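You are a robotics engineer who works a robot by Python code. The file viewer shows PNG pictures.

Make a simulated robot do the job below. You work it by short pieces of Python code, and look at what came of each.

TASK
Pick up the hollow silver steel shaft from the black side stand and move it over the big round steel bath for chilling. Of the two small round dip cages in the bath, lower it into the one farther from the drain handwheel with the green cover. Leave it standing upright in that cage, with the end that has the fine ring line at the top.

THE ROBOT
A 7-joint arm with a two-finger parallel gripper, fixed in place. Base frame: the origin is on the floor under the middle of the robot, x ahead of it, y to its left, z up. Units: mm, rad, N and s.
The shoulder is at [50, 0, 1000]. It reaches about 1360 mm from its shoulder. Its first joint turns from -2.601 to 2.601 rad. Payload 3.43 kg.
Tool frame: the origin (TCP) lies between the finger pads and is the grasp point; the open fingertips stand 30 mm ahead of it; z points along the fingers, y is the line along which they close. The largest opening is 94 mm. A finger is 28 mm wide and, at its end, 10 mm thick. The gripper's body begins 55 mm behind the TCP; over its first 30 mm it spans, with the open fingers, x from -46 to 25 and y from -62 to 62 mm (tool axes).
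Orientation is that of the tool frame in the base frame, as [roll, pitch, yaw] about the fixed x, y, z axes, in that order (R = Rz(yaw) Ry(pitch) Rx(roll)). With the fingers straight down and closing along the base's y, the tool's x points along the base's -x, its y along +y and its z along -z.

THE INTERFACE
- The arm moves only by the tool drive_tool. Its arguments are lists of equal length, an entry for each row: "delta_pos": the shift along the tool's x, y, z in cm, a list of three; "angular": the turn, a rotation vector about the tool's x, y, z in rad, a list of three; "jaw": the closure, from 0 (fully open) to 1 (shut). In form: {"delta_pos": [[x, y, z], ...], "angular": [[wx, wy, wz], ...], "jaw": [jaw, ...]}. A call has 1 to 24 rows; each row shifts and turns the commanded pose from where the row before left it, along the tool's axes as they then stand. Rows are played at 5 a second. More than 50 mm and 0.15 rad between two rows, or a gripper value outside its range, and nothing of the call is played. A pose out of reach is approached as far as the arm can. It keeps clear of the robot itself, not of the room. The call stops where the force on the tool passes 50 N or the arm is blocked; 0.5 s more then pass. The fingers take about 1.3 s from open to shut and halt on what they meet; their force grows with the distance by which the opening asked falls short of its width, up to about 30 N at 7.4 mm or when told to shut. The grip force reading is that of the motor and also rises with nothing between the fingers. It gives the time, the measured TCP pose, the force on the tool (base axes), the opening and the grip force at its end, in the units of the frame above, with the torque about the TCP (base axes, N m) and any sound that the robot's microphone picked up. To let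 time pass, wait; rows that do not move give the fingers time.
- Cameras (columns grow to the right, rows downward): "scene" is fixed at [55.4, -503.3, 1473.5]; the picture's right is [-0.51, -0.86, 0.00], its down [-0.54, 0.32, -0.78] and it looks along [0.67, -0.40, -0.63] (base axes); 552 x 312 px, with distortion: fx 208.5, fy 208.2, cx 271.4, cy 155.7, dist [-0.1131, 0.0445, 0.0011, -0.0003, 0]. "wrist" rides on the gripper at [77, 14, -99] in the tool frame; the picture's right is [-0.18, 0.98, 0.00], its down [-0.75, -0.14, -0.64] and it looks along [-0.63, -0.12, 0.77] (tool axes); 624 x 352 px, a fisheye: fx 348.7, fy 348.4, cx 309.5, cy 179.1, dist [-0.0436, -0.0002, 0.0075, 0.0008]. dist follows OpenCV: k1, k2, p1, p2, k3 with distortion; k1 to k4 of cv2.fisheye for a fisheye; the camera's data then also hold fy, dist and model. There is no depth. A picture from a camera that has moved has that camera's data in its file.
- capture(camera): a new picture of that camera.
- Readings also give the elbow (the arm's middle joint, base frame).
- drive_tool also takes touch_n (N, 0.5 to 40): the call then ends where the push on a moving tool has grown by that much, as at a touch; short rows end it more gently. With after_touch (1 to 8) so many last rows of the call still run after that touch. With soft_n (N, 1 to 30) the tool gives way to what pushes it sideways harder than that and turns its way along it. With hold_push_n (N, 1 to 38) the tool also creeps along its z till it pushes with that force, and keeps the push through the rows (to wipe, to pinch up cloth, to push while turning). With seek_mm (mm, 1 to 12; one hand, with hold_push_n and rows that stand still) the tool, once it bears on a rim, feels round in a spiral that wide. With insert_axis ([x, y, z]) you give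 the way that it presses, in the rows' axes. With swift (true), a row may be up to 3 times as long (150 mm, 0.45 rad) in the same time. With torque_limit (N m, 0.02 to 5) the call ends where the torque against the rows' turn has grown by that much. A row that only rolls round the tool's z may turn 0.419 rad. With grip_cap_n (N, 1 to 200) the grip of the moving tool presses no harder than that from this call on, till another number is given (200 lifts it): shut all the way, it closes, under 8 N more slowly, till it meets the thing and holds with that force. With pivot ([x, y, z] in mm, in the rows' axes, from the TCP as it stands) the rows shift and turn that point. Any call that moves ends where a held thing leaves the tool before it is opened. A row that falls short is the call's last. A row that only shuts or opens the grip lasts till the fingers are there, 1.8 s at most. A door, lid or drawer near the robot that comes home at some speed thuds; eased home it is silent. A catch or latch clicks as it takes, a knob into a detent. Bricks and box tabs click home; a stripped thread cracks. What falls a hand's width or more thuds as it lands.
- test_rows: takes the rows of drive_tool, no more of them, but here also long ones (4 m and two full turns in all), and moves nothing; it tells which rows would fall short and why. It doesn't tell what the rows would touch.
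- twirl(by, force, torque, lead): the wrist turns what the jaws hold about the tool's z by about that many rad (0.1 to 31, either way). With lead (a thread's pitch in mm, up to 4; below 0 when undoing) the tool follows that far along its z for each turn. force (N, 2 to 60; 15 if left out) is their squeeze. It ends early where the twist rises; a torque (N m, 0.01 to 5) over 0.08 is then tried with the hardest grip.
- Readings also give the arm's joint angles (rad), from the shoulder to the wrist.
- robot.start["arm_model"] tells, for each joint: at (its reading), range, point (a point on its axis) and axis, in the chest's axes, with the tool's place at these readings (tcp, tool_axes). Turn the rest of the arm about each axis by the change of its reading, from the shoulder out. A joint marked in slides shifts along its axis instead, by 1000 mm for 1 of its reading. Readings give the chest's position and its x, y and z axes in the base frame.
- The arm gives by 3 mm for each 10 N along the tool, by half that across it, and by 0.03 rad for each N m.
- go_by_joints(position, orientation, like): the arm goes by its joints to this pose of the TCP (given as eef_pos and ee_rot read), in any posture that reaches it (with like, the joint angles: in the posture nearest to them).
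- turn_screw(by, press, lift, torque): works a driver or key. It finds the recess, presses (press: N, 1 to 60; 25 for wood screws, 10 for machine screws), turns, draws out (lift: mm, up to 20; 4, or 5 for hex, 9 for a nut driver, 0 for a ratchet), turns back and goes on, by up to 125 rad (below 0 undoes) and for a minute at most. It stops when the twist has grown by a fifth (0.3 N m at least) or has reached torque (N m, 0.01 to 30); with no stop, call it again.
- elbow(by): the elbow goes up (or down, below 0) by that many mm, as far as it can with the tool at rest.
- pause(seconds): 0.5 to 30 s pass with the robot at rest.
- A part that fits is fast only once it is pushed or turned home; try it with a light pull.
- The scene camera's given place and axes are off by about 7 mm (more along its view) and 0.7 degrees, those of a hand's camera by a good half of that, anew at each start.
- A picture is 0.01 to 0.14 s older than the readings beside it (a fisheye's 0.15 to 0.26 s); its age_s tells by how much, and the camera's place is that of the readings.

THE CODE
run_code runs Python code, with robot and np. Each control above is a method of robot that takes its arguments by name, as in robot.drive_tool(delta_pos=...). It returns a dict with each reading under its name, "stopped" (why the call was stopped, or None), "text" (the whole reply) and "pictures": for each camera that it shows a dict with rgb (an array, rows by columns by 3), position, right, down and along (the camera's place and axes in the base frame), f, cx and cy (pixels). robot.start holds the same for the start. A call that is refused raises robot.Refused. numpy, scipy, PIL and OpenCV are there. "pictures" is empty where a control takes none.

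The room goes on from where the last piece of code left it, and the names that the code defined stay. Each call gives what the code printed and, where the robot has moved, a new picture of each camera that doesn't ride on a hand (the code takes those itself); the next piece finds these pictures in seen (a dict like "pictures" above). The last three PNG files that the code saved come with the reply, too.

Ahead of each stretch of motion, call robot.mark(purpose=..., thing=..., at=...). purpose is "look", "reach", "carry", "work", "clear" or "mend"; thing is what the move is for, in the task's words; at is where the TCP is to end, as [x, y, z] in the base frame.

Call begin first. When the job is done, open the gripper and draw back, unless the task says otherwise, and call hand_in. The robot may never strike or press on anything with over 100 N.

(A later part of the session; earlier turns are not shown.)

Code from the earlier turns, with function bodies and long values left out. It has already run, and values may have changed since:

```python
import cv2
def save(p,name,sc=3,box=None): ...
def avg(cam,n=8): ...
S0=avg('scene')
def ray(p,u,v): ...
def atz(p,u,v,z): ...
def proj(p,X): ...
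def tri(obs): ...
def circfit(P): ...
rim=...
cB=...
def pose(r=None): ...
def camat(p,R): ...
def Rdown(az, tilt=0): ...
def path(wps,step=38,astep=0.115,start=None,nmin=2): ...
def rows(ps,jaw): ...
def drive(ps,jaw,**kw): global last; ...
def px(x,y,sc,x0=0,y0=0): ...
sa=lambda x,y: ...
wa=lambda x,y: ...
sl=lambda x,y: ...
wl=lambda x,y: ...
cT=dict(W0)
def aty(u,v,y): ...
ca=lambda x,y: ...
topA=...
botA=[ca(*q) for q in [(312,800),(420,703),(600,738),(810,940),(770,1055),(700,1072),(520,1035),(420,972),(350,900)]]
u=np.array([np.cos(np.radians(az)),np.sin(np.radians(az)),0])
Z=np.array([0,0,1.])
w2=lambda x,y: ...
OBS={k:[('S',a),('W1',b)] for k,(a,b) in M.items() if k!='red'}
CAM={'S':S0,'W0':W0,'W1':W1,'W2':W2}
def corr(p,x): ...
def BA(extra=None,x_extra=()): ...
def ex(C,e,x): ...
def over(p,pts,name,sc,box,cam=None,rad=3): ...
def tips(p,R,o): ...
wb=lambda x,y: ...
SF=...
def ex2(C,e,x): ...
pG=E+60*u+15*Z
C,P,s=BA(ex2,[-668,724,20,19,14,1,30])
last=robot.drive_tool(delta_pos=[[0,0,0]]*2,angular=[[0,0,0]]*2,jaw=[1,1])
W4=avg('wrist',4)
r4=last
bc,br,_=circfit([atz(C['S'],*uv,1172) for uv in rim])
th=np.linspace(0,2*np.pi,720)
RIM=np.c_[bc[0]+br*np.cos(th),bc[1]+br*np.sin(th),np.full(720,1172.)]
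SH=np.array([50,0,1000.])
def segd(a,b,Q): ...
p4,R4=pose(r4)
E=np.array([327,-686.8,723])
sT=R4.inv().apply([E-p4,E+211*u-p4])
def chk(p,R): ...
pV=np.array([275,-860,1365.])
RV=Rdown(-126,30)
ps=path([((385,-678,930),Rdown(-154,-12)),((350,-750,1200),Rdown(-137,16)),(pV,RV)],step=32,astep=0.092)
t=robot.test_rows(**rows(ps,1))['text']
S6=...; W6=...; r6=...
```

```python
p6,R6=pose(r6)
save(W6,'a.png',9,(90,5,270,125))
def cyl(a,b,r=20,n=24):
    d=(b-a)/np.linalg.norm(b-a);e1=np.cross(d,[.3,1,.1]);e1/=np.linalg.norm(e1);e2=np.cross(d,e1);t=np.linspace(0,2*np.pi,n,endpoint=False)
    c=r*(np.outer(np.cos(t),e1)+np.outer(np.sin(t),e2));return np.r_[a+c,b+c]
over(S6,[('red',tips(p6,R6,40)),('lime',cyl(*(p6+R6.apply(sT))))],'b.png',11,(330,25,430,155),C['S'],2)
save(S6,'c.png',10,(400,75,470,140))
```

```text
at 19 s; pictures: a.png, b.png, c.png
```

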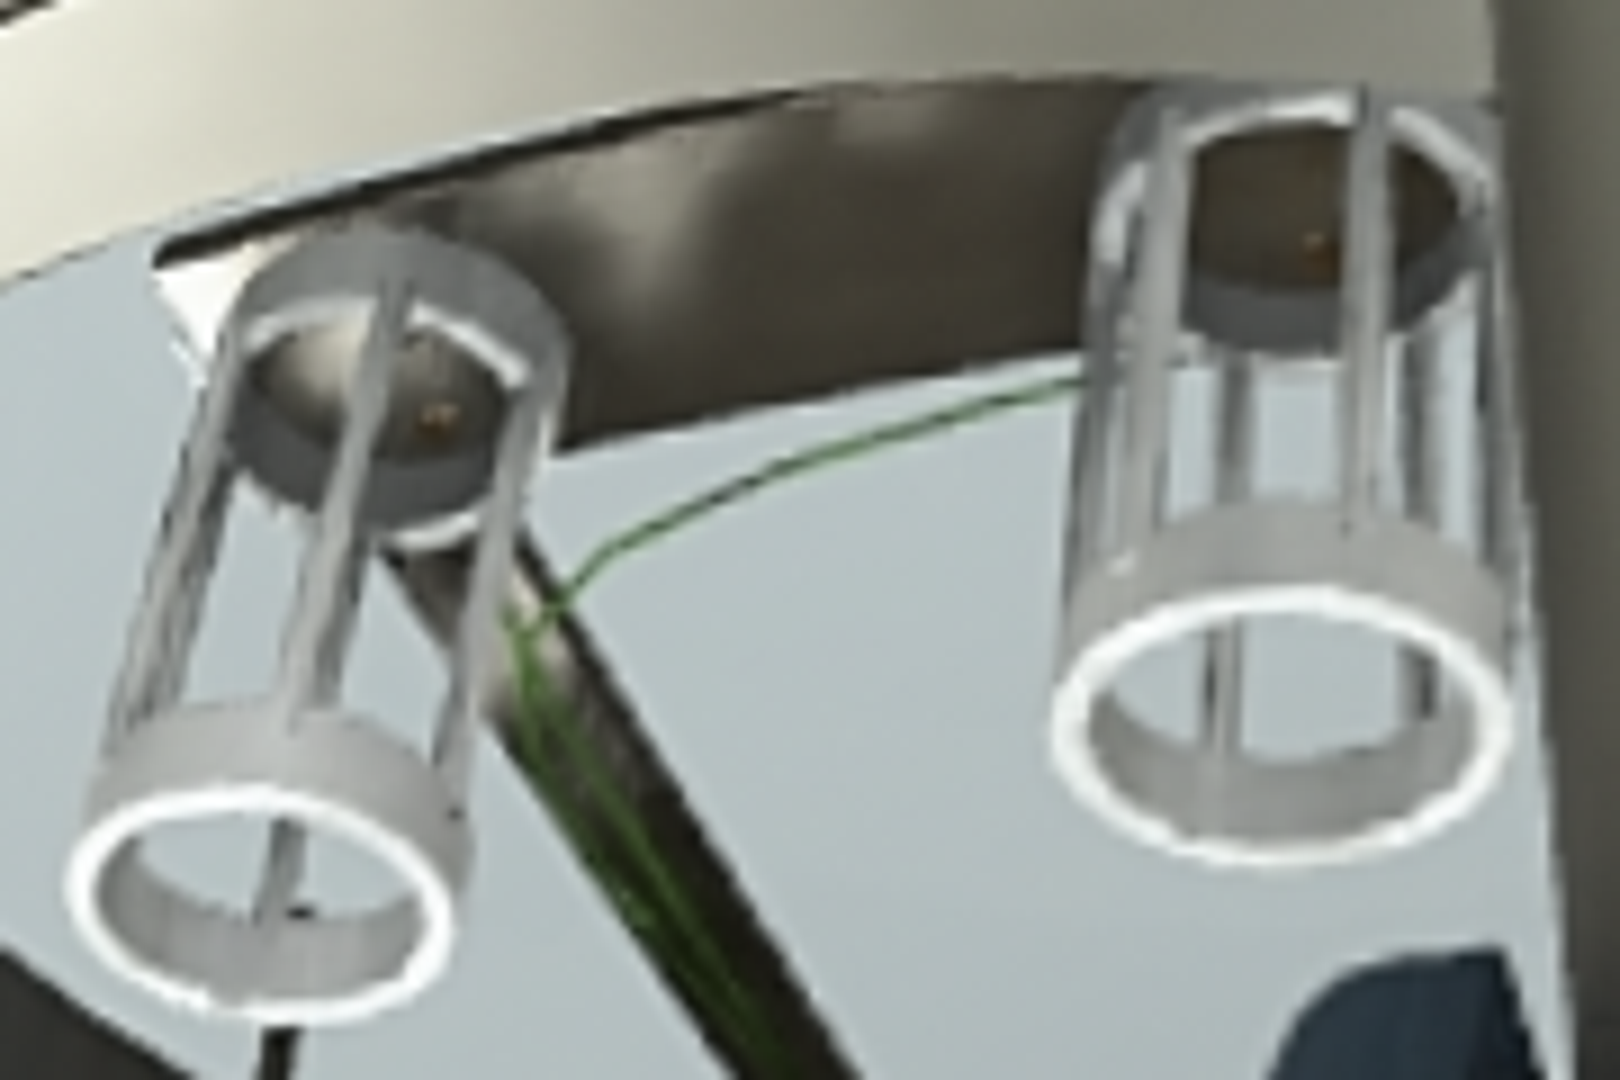

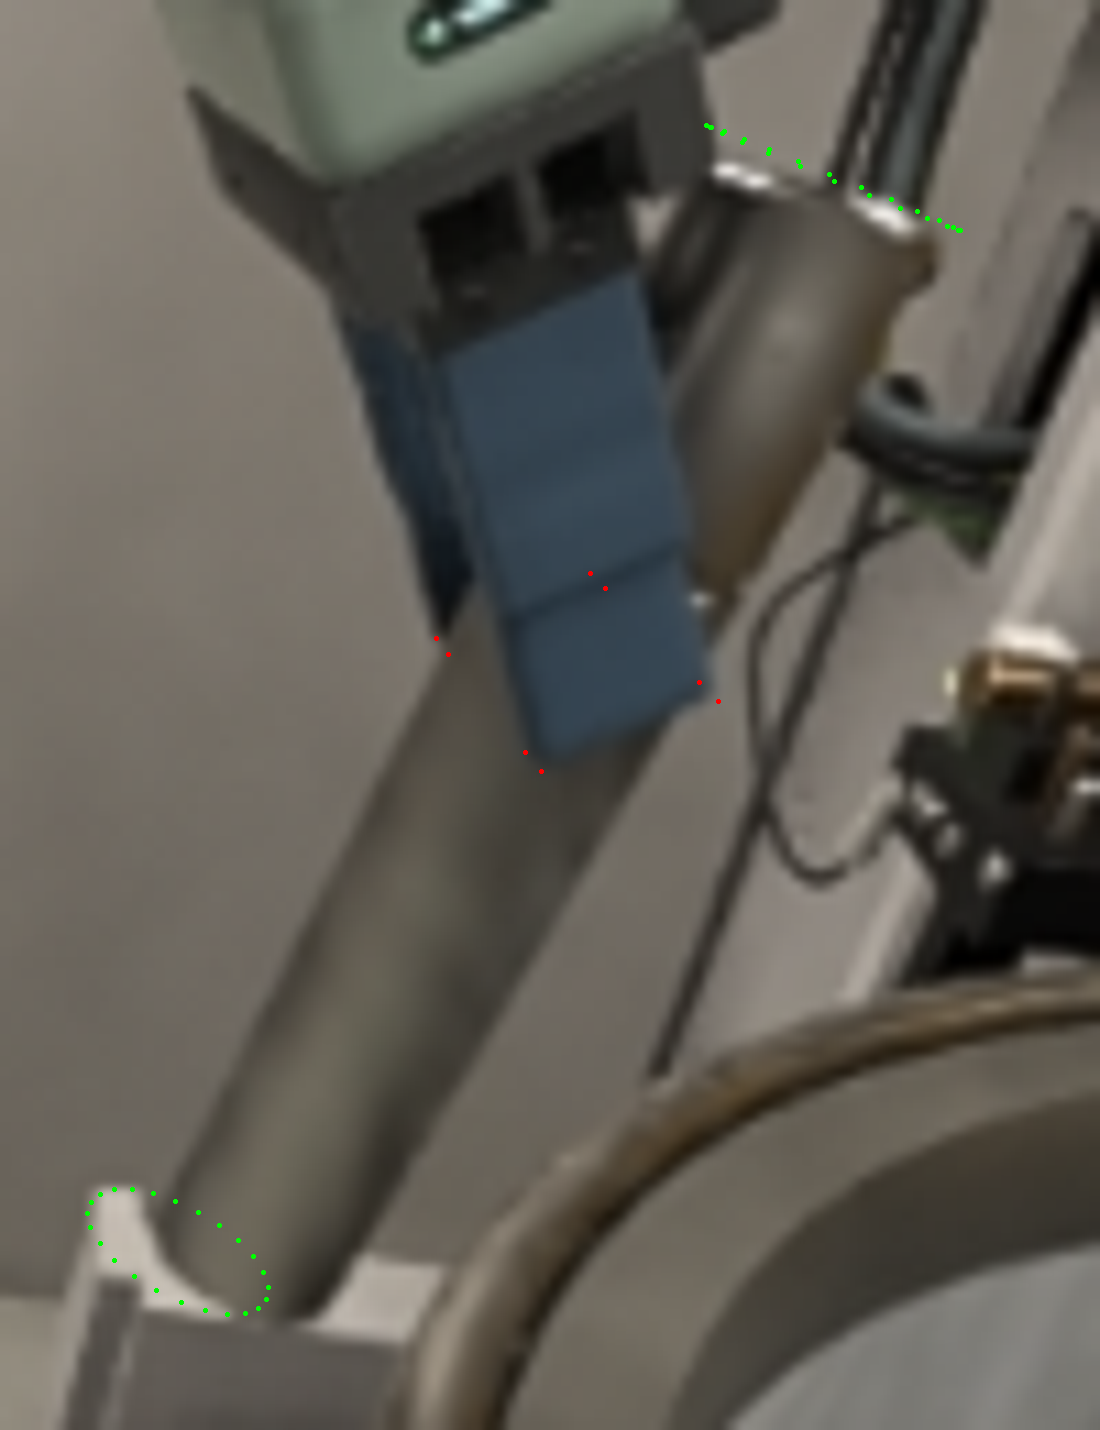

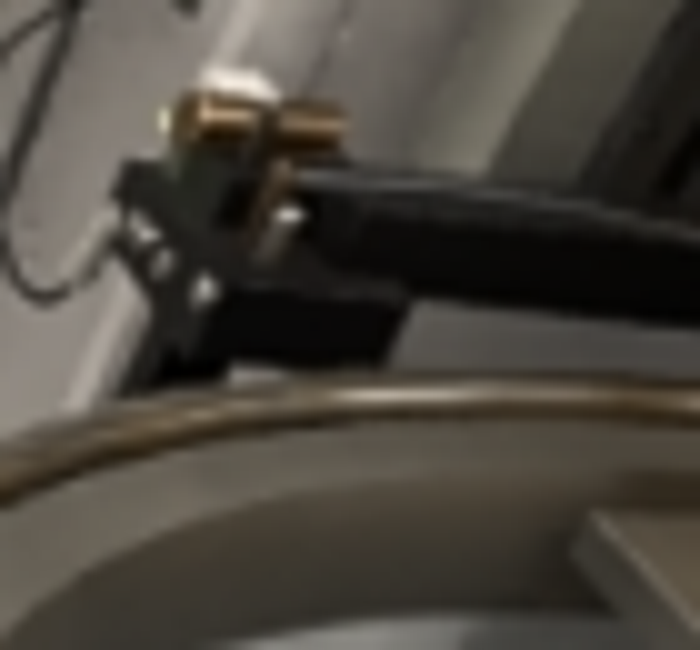

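```python
from scipy.ndimage import map_coordinates, gaussian_filter1d
def gray(p): return p['rgb'].astype(float).mean(2)
def edge(p,a,b,n=6,w=3):
    g=gray(p);a=np.array(a);b=np.array(b);d=(b-a)/np.linalg.norm(b-a);nn=np.array([-d[1],d[0]]);t=np.arange(-w,w+.01,.1);out=[]
    for s_ in np.linspace(0,1,n):
        c=a+(b-a)*s_;v=np.mean([map_coordinates(g,((c+k*d)+np.outer(t,nn)).T[::-1],order=3) for k in(-2,-1,0,1,2)],0)
        out.append(tuple(c+nn*t[np.argmax(np.abs(gaussian_filter1d(v,4,order=1)))]))
    return out
def ridge(p,pts,w=1.5):
    g=gray(p);pts=np.array(pts);(c,(A,B),an)=cv2.fitEllipse(pts.astype(np.float32));an=np.radians(an);Rm=np.array([[np.cos(an),-np.sin(an)],[np.sin(an),np.cos(an)]]);out=[];t=np.arange(-w,w+.01,.05)
    for a in np.linspace(0,2*np.pi,12,endpoint=False):
        q=c+Rm@[A/2*np.cos(a),B/2*np.sin(a)];nn=Rm@[np.cos(a)/A,np.sin(a)/B];nn/=np.linalg.norm(nn)
        v=map_coordinates(g,(q+np.outer(t,nn)).T[::-1],order=3);out.append(tuple(q+nn*t[np.argmax(v)]))
    return out
wc=lambda x,y:px(x,y,9,90,5);sb=lambda x,y:px(x,y,11,330,25);sc_=lambda x,y:px(x,y,10,400,75);s7=lambda x,y:px(x,y,7,360,140)
RING={('A','S'):ridge(S0,topA),
('B','S'):ridge(S0,[s7(*q) for q in [(745,700),(800,663),(940,715),(1065,815),(1095,890),(1040,922),(900,878),(800,805)]]),
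('A','W6'):ridge(W6,[wc(*q) for q in [(1070,725),(1150,628),(1290,598),(1420,632),(1493,725),(1420,822),(1280,857),(1130,812)]]),
('B','W6'):ridge(W6,[wc(*q) for q in [(82,885),(140,815),(250,800),(370,840),(437,925),(390,992),(290,1013),(150,975)]])}
SE={'S':edge(S6,sb(420,700),sb(190,1150))+edge(S6,sb(640,770),sb(375,1225))+edge(S6,sb(810,490),sb(750,575),2,2),
    'W6':edge(W6,w2(692,20),w2(710,290),5,2)+edge(W6,w2(935,125),w2(962,245),4,2)}
CAM['W6']=W6
OBS['scr1']=[('S',sc_(203,290)),('W6',w2(1384,279))];OBS['scr2']=[('S',sc_(160,262)),('W6',w2(1429,270))]
SF=SF[:2]+[(tips(p6,R6,40).mean(0),proj(C['S'],tips(p6,R6,40).mean(0))[0]+[0.2,0.0])]
def axisT(e):
    a=np.radians(e[0]);d=np.array([np.sin(a),e[2],np.cos(a)]);return np.array([0,e[3],e[1]]),d/np.linalg.norm(d)
def silres(c,pts,o,d,r):
    out=[]
    for uv in pts:
        n=np.cross(ray(c,*uv),d);n/=np.linalg.norm(n);out.append(abs((o-c['position'])@n)-r)
    return np.array(out)
def ex3(C,e,x):
    r=ex2(C,e,x);g=e[7:13];h=e[13:17]
    for (k,c),pts in RING.items():
        cen=g[:2] if k=='A' else g[2:4]
        r+=[(np.linalg.norm(atz(C[c],*uv,g[4])[:2]-cen)-g[5])/1.0 for uv in pts]
    o,d=axisT(h)
    r+=list(silres(C['S'],SE['S'],p6+R6.apply(o),R6.apply(d),e[3])/.6)+list(silres(corr(cT,x[6:12]),SE['W6'],o,d,e[3])/.4)+[h[2]/.01,h[3]/.5]
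    return r
C,P,s=BA(ex3,[-668,724,20,19.7,14,1,30,100,-985,-8,-875,1155,28,41,22,0,0])
sd=np.sqrt(np.diag(np.linalg.inv(s.jac.T@s.jac)))
print(s.x[-17:],'\n',sd[-17:]);print(s.fun[-73:].round(1));print(s.x[36:42])
for k in('A','B'):
    print(k,[circfit([atz(C[c],*uv,s.x[-6]) for uv in RING[k,c]]) for c in('S','W6')])
cA_=s.x[-10:-8]
print('bottom ring',min((np.linalg.norm(circfit([atz(C['S'],*uv,zb) for uv in botA])[0]-cA_),zb) for zb in range(1000,1120)))
print('inner',np.linalg.norm(atz(C['W6'],*wc(1088,725),s.x[-6])-atz(C['W6'],*wc(1475,725),s.x[-6])),'outer',np.linalg.norm(atz(C['W6'],*wc(1052,725),s.x[-6])-atz(C['W6'],*wc(1511,725),s.x[-6])))
print('floor',[(zb,round(np.linalg.norm(atz(C['S'],*ca(450,1120),zb)[:2]-cA_),1)) for zb in range(1035,1075,5)])
```

```text
cost 27.48375276339235 234 [ 0.177  1.742 -4.36  -0.006  0.007  0.006 -2.462 -1.983  5.006 -0.003
  0.006  0.001]
[-668.148  720.81    20.116   19.701   13.526    1.191   28.535   96.449
 -942.447   -2.668 -844.196 1184.509   25.609   41.116   27.908   -0.003
   -0.026] 
 [0.657 1.518 0.189 0.135 0.264 0.494 0.86  1.034 1.803 1.225 1.574 1.555
 0.201 0.305 1.322 0.006 0.278]
[-0.2  0.2  0.   0.5 -0.4 -0.5 -0.2  0.1 -0.2 -0.5 -0.6 -0.7  0.2  0.3
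 -0.2 -0.1 -0.  -0.1  0.   0.1 -0.1  0.8  0.4 -0.3  0.3  0.8 -1.1  0.7
  1.2 -0.4 -0.3 -0.7 -0.2  0.4  0.4  0.1  0.2 -0.3 -0.1 -0.1 -0.1 -0.
  0.5  0.5  0.  -0.1  0.1 -0.3 -0.5 -0.3 -0.5 -0.8 -0.4 -0.5 -0.1 -0.2
 -0.  -0.4 -0.7 -0.6 -0.   0.   0.3  0.2  0.5  0.6  0.4  0.4  0.7  0.7
  0.3 -0.3 -0.1]
[ 0.042  0.159 -0.216 -0.001 -0.     0.001]
A [(array([  96.706, -942.405]), np.float64(25.407269446909485), np.float64(0.4705678989954194)), (array([  96.167, -942.457]), np.float64(25.719987448215317), np.float64(1.400502589148342))]
B [(array([  -2.856, -844.135]), np.float64(25.688158208025097), np.float64(0.5226145905307291)), (array([  -2.477, -844.262]), np.float64(25.633591816544673), np.float64(0.4007155540260321))]
bottom ring (np.float64(0.6373539624894085), 1100)
inner 46.034983034137355 outer 54.61962221562563
floor [(1035, np.float64(28.2)), (1040, np.float64(23.0)), (1045, np.float64(18.0)), (1050, np.float64(13.1)), (1055, np.float64(8.8)), (1060, np.float64(6.4)), (1065, np.float64(7.8)), (1070, np.float64(11.8))]
at 19 s; pictures: none, as the robot has not moved
```

```python
oT,dT=axisT(s.x[-4:]);zt=s.x[-6];rs=s.x[-14];xw=s.x[6:12].copy()
def along_of(uv):
    o=p6+R6.apply(oT);d=R6.apply(dT);return np.linalg.lstsq(np.c_[d,-ray(C['S'],*uv)],C['S']['position']-o,rcond=None)[0][0]
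t0=along_of(sb(822,205));t1=along_of(sb(237,1262));print(t0,t1,t1-t0)
sT=np.array([oT+t0*dT,oT+t1*dT])
RP=Rdown(-128,s.x[-4]);print(RP.apply(dT))
def tcp_for(zb,c=cA_): return np.r_[c,zb]-RP.apply(sT[1])
pA=tcp_for(zt+14)
ps=path([(tcp_for(1225,[165,-908]),Rdown(-127,38)),(pA,RP)],step=24,astep=0.08)
for q in ps: print(q[0].round(),*chk(*q).values())
t=robot.test_rows(**rows(ps,1))['text'];print(t)
if 'every row' in t and 203<t1-t0<218:
    robot.mark(purpose='carry',thing='hollow silver steel shaft',at=pA.tolist())
    drive(ps,1)
    W7=avg('wrist',6);S7=avg('scene',8);r7=last;p7,R7=pose()
    print(pA,p7+R7.apply(sT),R7.apply(dT))
    over(S7,[('lime',cyl(*(p7+R7.apply(sT)),rs)),('red',cyl(np.r_[cA_,zt],np.r_[cA_,1090],23.5))],'b.png',9,(400,45,540,230),C['S'],2)
    save(np.vstack([W6['rgb'],W7['rgb']]),'w.png',2)
```

```text
-74.23320332188806 131.57990951445976 205.8131128363478
[-0.002  0.002 -1.   ]
[ 272. -860. 1366.] [ 328. -781. 1540.] 1.81 317 285 64 [ 280. -850. 1213.]
[ 264. -863. 1368.] [ 321. -781. 1542.] 1.81 315 282 59 [ 271. -854. 1215.]
[ 248. -867. 1372.] [ 309. -783. 1543.] 1.79 311 276 51 [ 253. -862. 1219.]
[ 227. -875. 1376.] [ 291. -786. 1543.] 1.76 305 267 50 [ 229. -873. 1222.]
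[ 206. -882. 1377.] [ 275. -789. 1541.] 1.73 298 257 61 [ 204. -884. 1224.]
[ 186. -890. 1378.] [ 258. -793. 1537.] 1.69 290 248 79 [ 181. -896. 1224.]
[ 166. -898. 1377.] [ 241. -799. 1533.] 1.67 282 239 98 [ 159. -907. 1224.]
[ 147. -908. 1372.] [ 224. -807. 1526.] 1.64 271 229 116 [ 138. -918. 1219.]
[ 128. -917. 1363.] [ 207. -815. 1516.] 1.61 258 217 135 [ 118. -930. 1210.]
[ 115. -925. 1355.] [ 195. -821. 1507.] 1.59 248 208 150 [ 103. -938. 1203.]
[ 108. -928. 1351.] [ 189. -825. 1502.] 1.58 242 204 157 [  96. -942. 1199.]
every row is in reach
time: 21.7
eef_pos: [108.4, -928.3, 1352.7]
ee_rot: [-3.132, 0.721, 0.916]
contact_force: [0.0, 1.0, -9.8]
moment: [0.17, -0.09, -0.01]
opening: 40.1
grasp_force: 30.3
joint angles: [1.403, 2.112, 0.237, 0.237, -0.513, -1.578, 0.681]
elbow: [175.8, -740.1, 1452.5]
joints allow a turn about the tool's z of: [2.269, -3.665]
chest position: [0.7, -0.9, 999.9]
chest axes: [[1.0, 0.0, 0.0], [0.0, 1.0, 0.0003], [0.0, -0.0003, 1.0]]
[ 108.081 -928.246 1351.113] [[  97.702 -942.998 1405.967]
 [  95.611 -942.262 1200.166]] [-0.01   0.004 -1.   ]
at 22 s; pictures: scene, b.png, w.png
```

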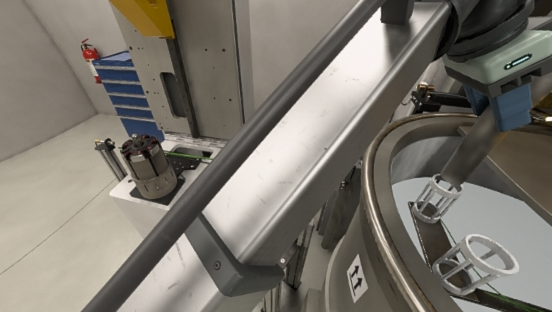

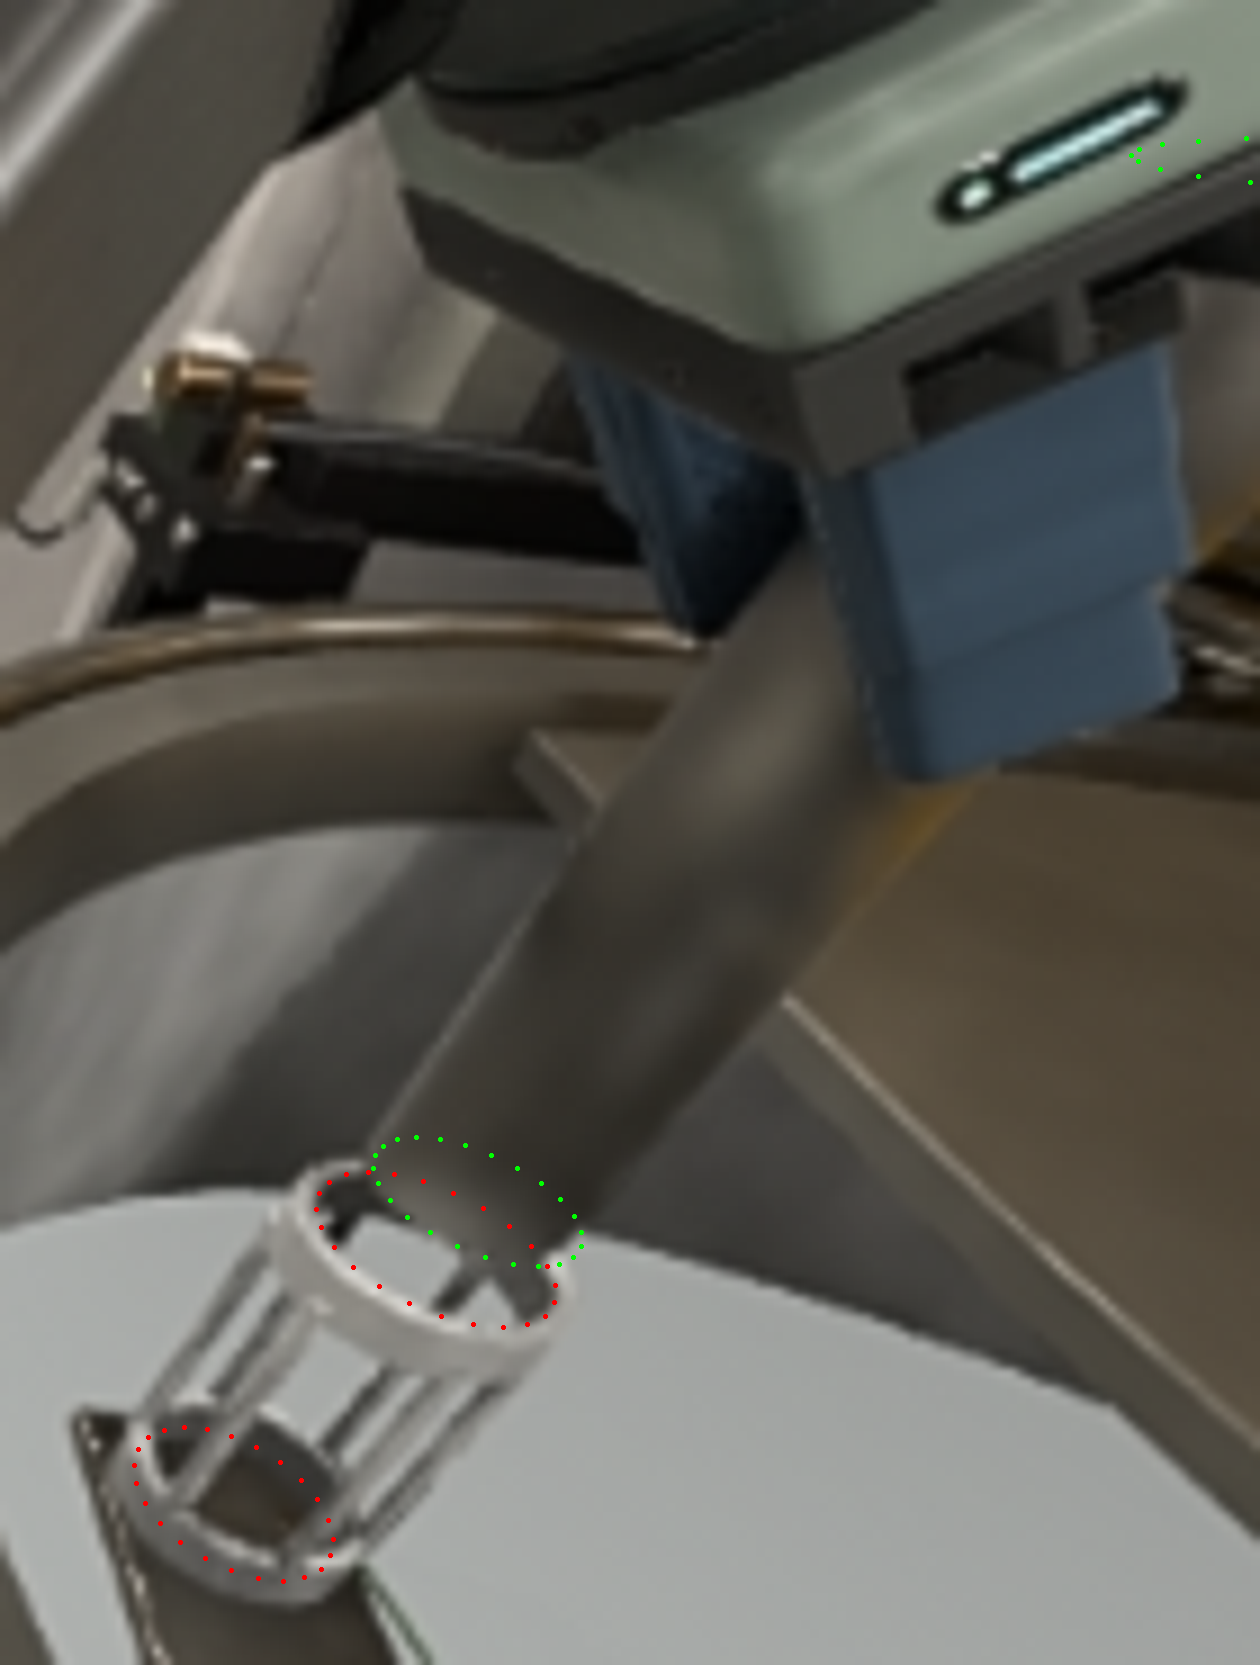

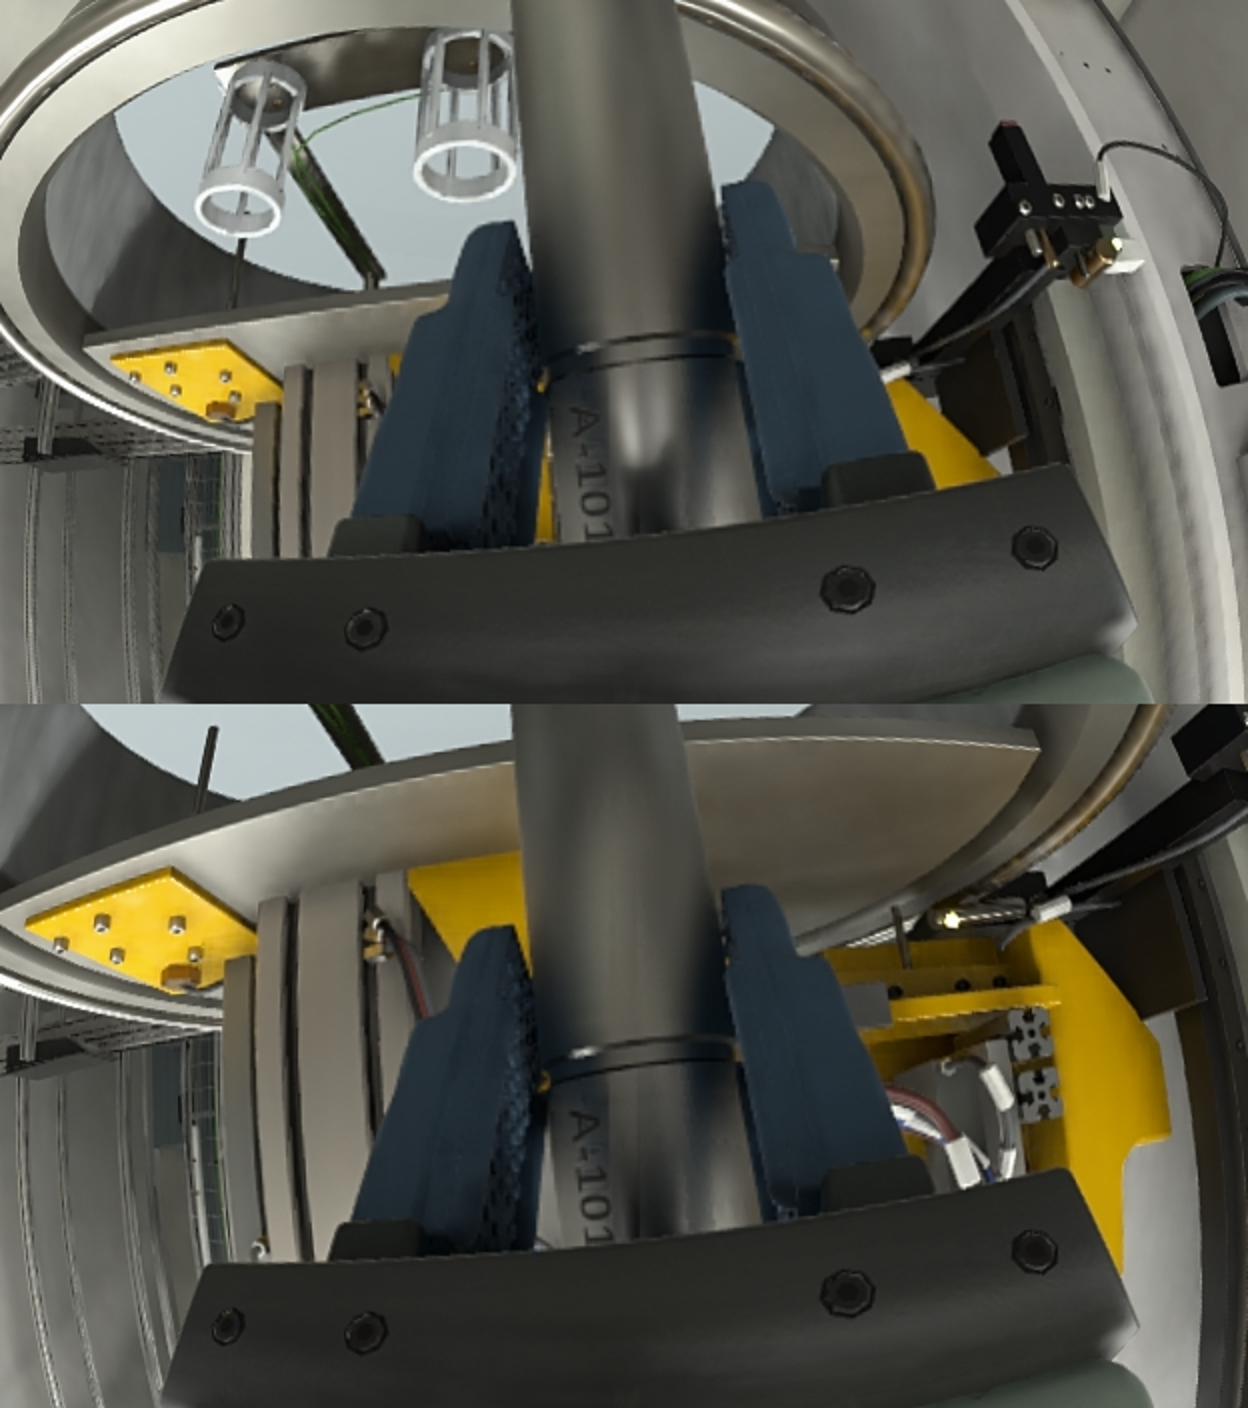

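```python
s9=lambda x,y:px(x,y,9,400,45)
L=edge(S7,s9(690,670),s9(400,1110),5,2);Rr=edge(S7,s9(930,850),s9(620,1190),5,2)
print(silres(C['S'],L,np.r_[cA_,zt],Z,rs),silres(C['S'],Rr,np.r_[cA_,zt],Z,rs))
pD=tcp_for(1082)
robot.mark(purpose='carry',thing='hollow silver steel shaft into the dip cage farther from the drain handwheel',at=tcp_for(1089).tolist())
ps=path([(tcp_for(zt+2),RP),(pD,RP)],step=6)
print(len(ps))
drive(ps,1,touch_n=5)
W8=avg('wrist',4);S8=avg('scene',8);r8=last;p8,R8=pose()
print(last['stopped'],p8+R8.apply(sT),R8.apply(dT))
over(S8,[('lime',cyl(*(p8+R8.apply(sT)),rs))],'b.png',7,(380,70,552,250),C['S'],2)
save(W8,'w.png',2)
```

```text
[5.302 1.803 0.809 2.363 1.976] [-1.549 -2.333 -1.848 -2.067 -2.761]
23
time: 27.4
eef_pos: [109.9, -928.1, 1240.8]
ee_rot: [-3.132, 0.727, 0.915]
contact_force: [0.2, 0.6, -6.5]
moment: [0.09, -0.06, 0.01]
opening: 40.1
grasp_force: 30.7
joint angles: [1.401, 2.005, 0.211, 0.211, -0.518, -1.482, 0.735]
elbow: [178.1, -737.9, 1345.5]
joints allow a turn about the tool's z of: [2.269, -3.665]
chest position: [0.7, -0.8, 999.9]
chest axes: [[1.0, 0.0, 0.0], [0.0, 1.0, 0.0002], [0.0, -0.0002, 1.0]]
stopped in row 22: the force on the tool changed by as much as was asked; the commanded pose now lies on the row's line, as far along as the tool got
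stopped in row 22: the force on the tool changed by as much as was asked; the commanded pose now lies on the row's line, as far along as the tool got [[  99.383 -942.534 1294.175]
 [  96.539 -942.775 1088.382]] [-0.014 -0.001 -1.   ]
at 27 s; pictures: scene, b.png, w.png
```

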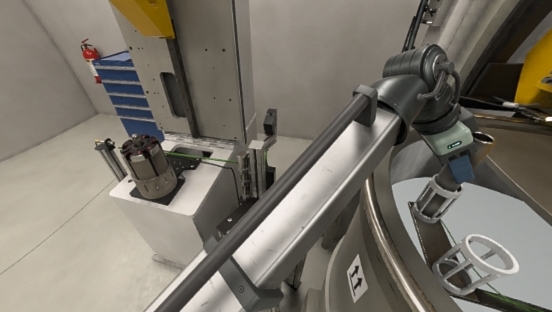

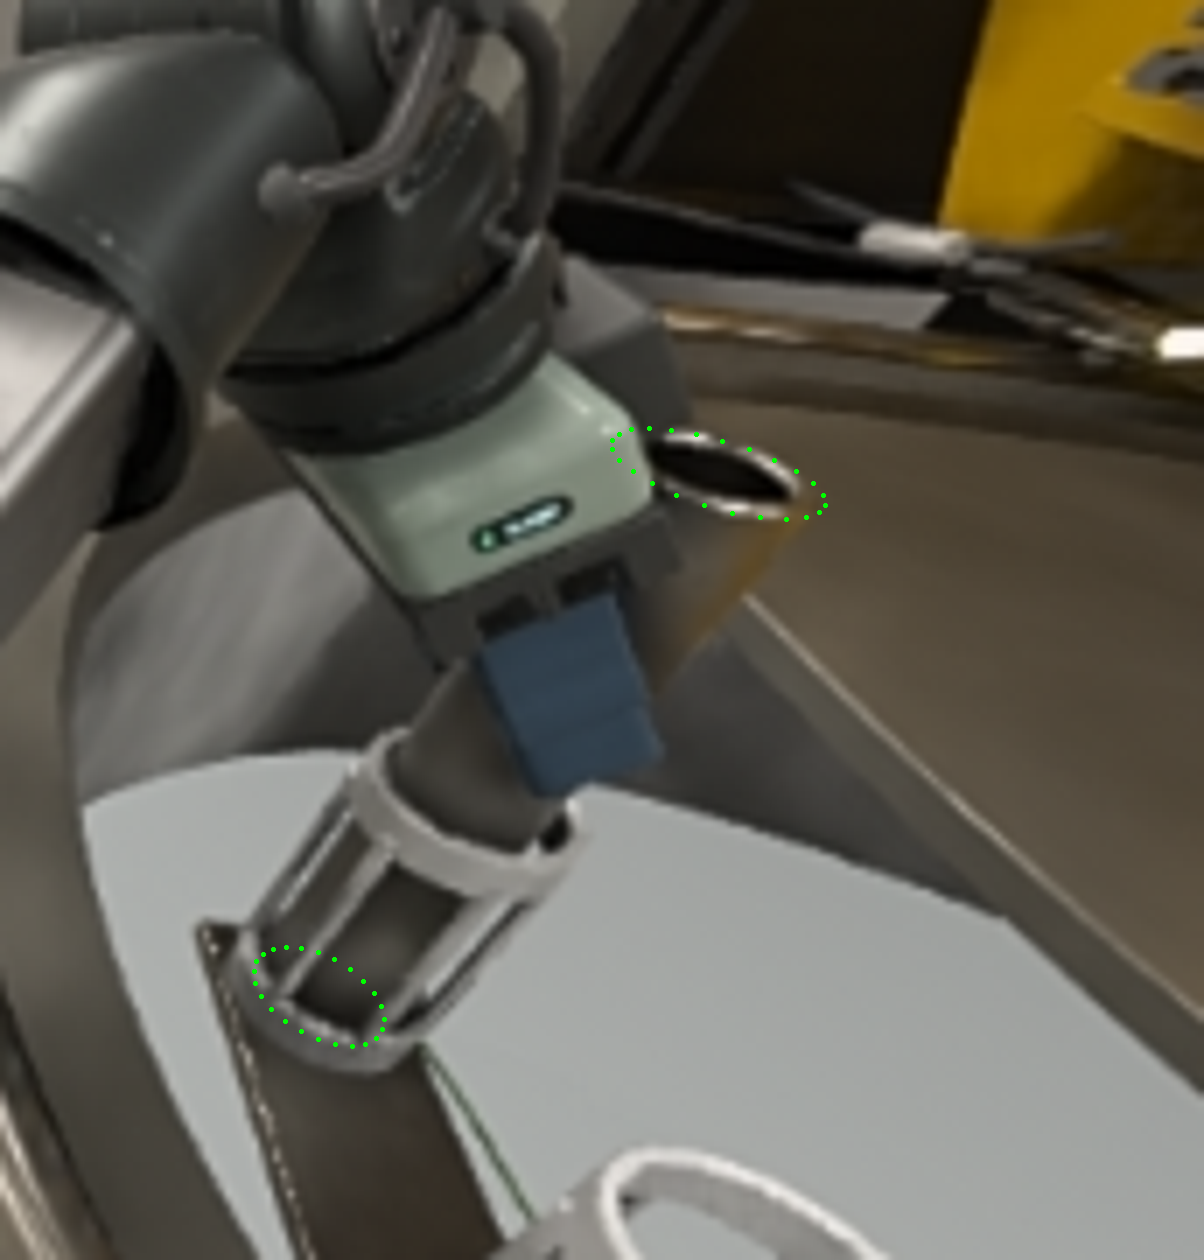

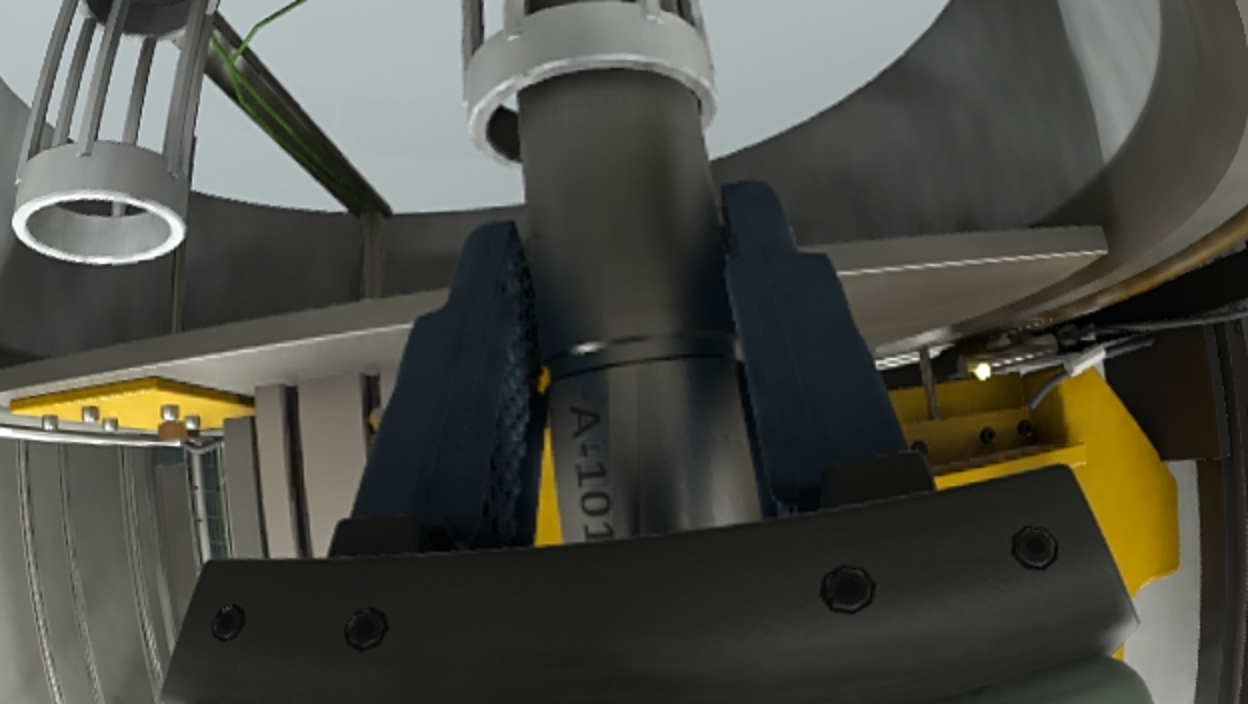

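```python
pC=p8+R8.apply([0,0,-140])+np.array([25,0,0])
robot.mark(purpose='clear',thing='hollow silver steel shaft',at=pC.tolist())
last=robot.drive_tool(delta_pos=[[0,0,0]],angular=[[0,0,0]],jaw=[0.25]);print(last['text'])
W9=avg('wrist',2)
if last['opening']>60 and np.linalg.norm(last['contact_force'])<4:
    p,R=pose()
    ps=path([(p+R.apply([0,0,-60]),R),(pC,R)],step=28);print(chk(*ps[-1]))
    drive(ps,(0.25,0))
W10=avg('wrist',4);S10=avg('scene',8)
save(np.vstack([W9['rgb'],W10['rgb']]),'w.png',2)
over(S10,[('lime',cyl(np.r_[cA_,1088],np.r_[cA_,1294],rs))],'b.png',7,(380,70,552,250),C['S'],2)
```

```text
time: 28.4
eef_pos: [109.9, -928.1, 1241.0]
ee_rot: [-3.132, 0.727, 0.915]
contact_force: [0.7, -0.3, 0.9]
mean force: [0.02, -0.01, -1.95]
moment: [0.01, 0.0, 0.02]
opening: 70.6
grasp_force: 0.0
joint angles: [1.401, 2.005, 0.211, 0.211, -0.518, -1.482, 0.735]
elbow: [178.1, -737.9, 1345.5]
joints allow a turn about the tool's z of: [2.269, -3.665]
chest position: [0.7, -0.6, 999.9]
chest axes: [[1.0, 0.0, 0.0], [0.0, 1.0, 0.0], [0.0, 0.0, 1.0]]
{'w': array([ 275., -751., 1495.]), 'pitch': np.float64(1.65), 'arm': 291, 'cam': 219, 'shaft': 49, 'bot': array([ 179., -870., 1193.])}
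time: 30.3
eef_pos: [189.5, -854.4, 1345.1]
ee_rot: [3.138, 0.728, 0.908]
contact_force: [-0.4, 0.3, 0.3]
moment: [0.03, 0.03, 0.0]
opening: 93.8
grasp_force: 0.0
joint angles: [1.283, 2.135, 0.213, 0.213, -0.571, -1.641, 0.761]
elbow: [247.2, -667.8, 1440.8]
joints allow a turn about the tool's z of: [2.094, -3.665]
chest position: [0.7, -0.6, 999.9]
chest axes: [[1.0, 0.0, 0.0], [0.0, 1.0, 0.0], [0.0, 0.0, 1.0]]
at 30 s; pictures: scene, w.png, b.png
```

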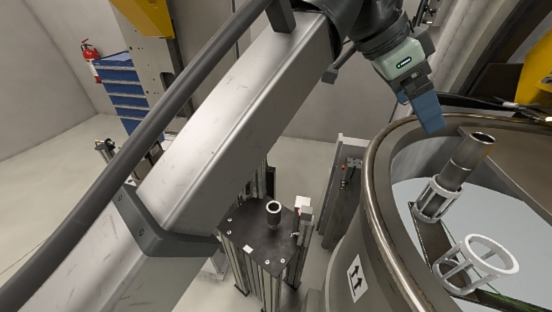

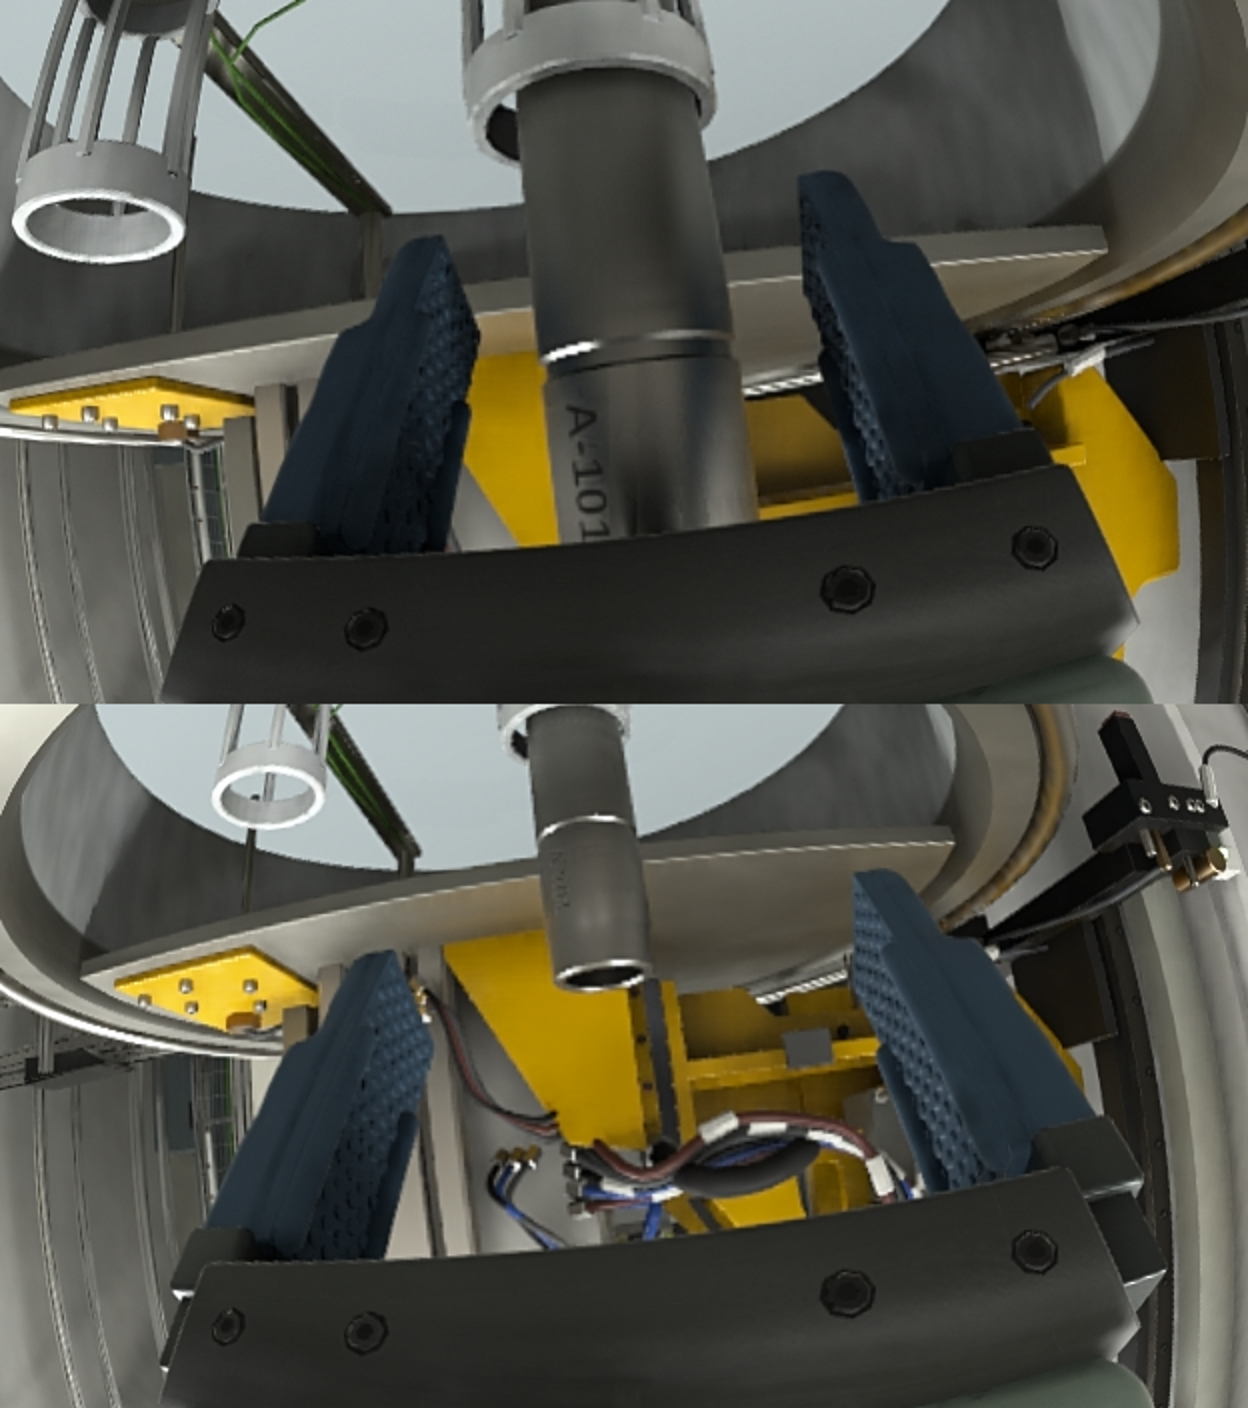

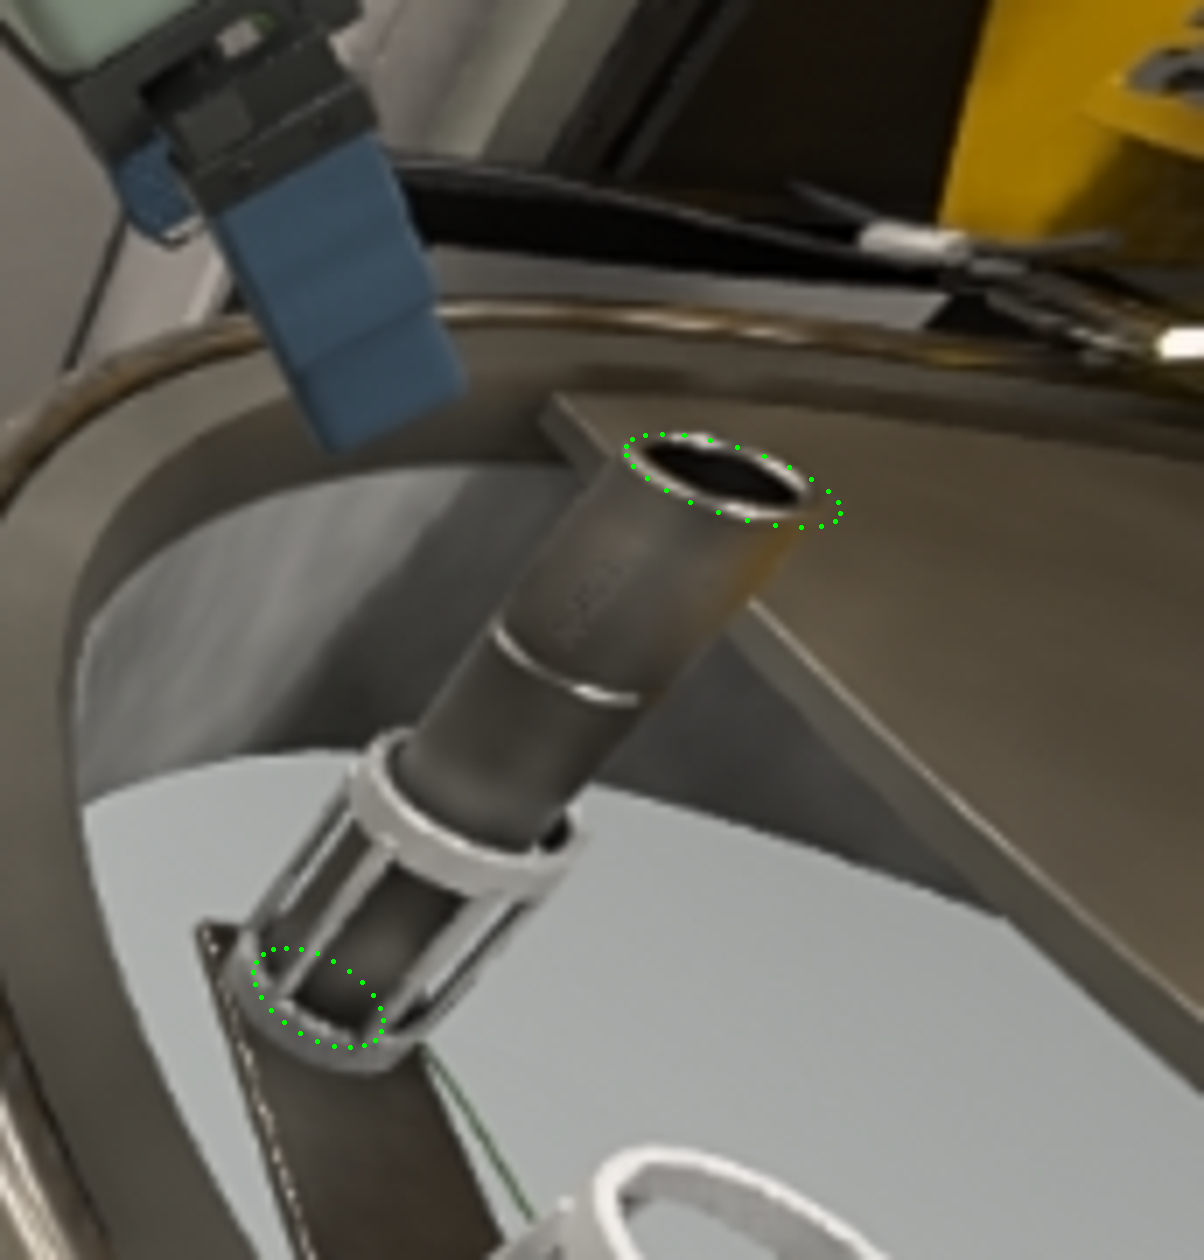

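Request:
hand_in()

```text
Handed in.
```

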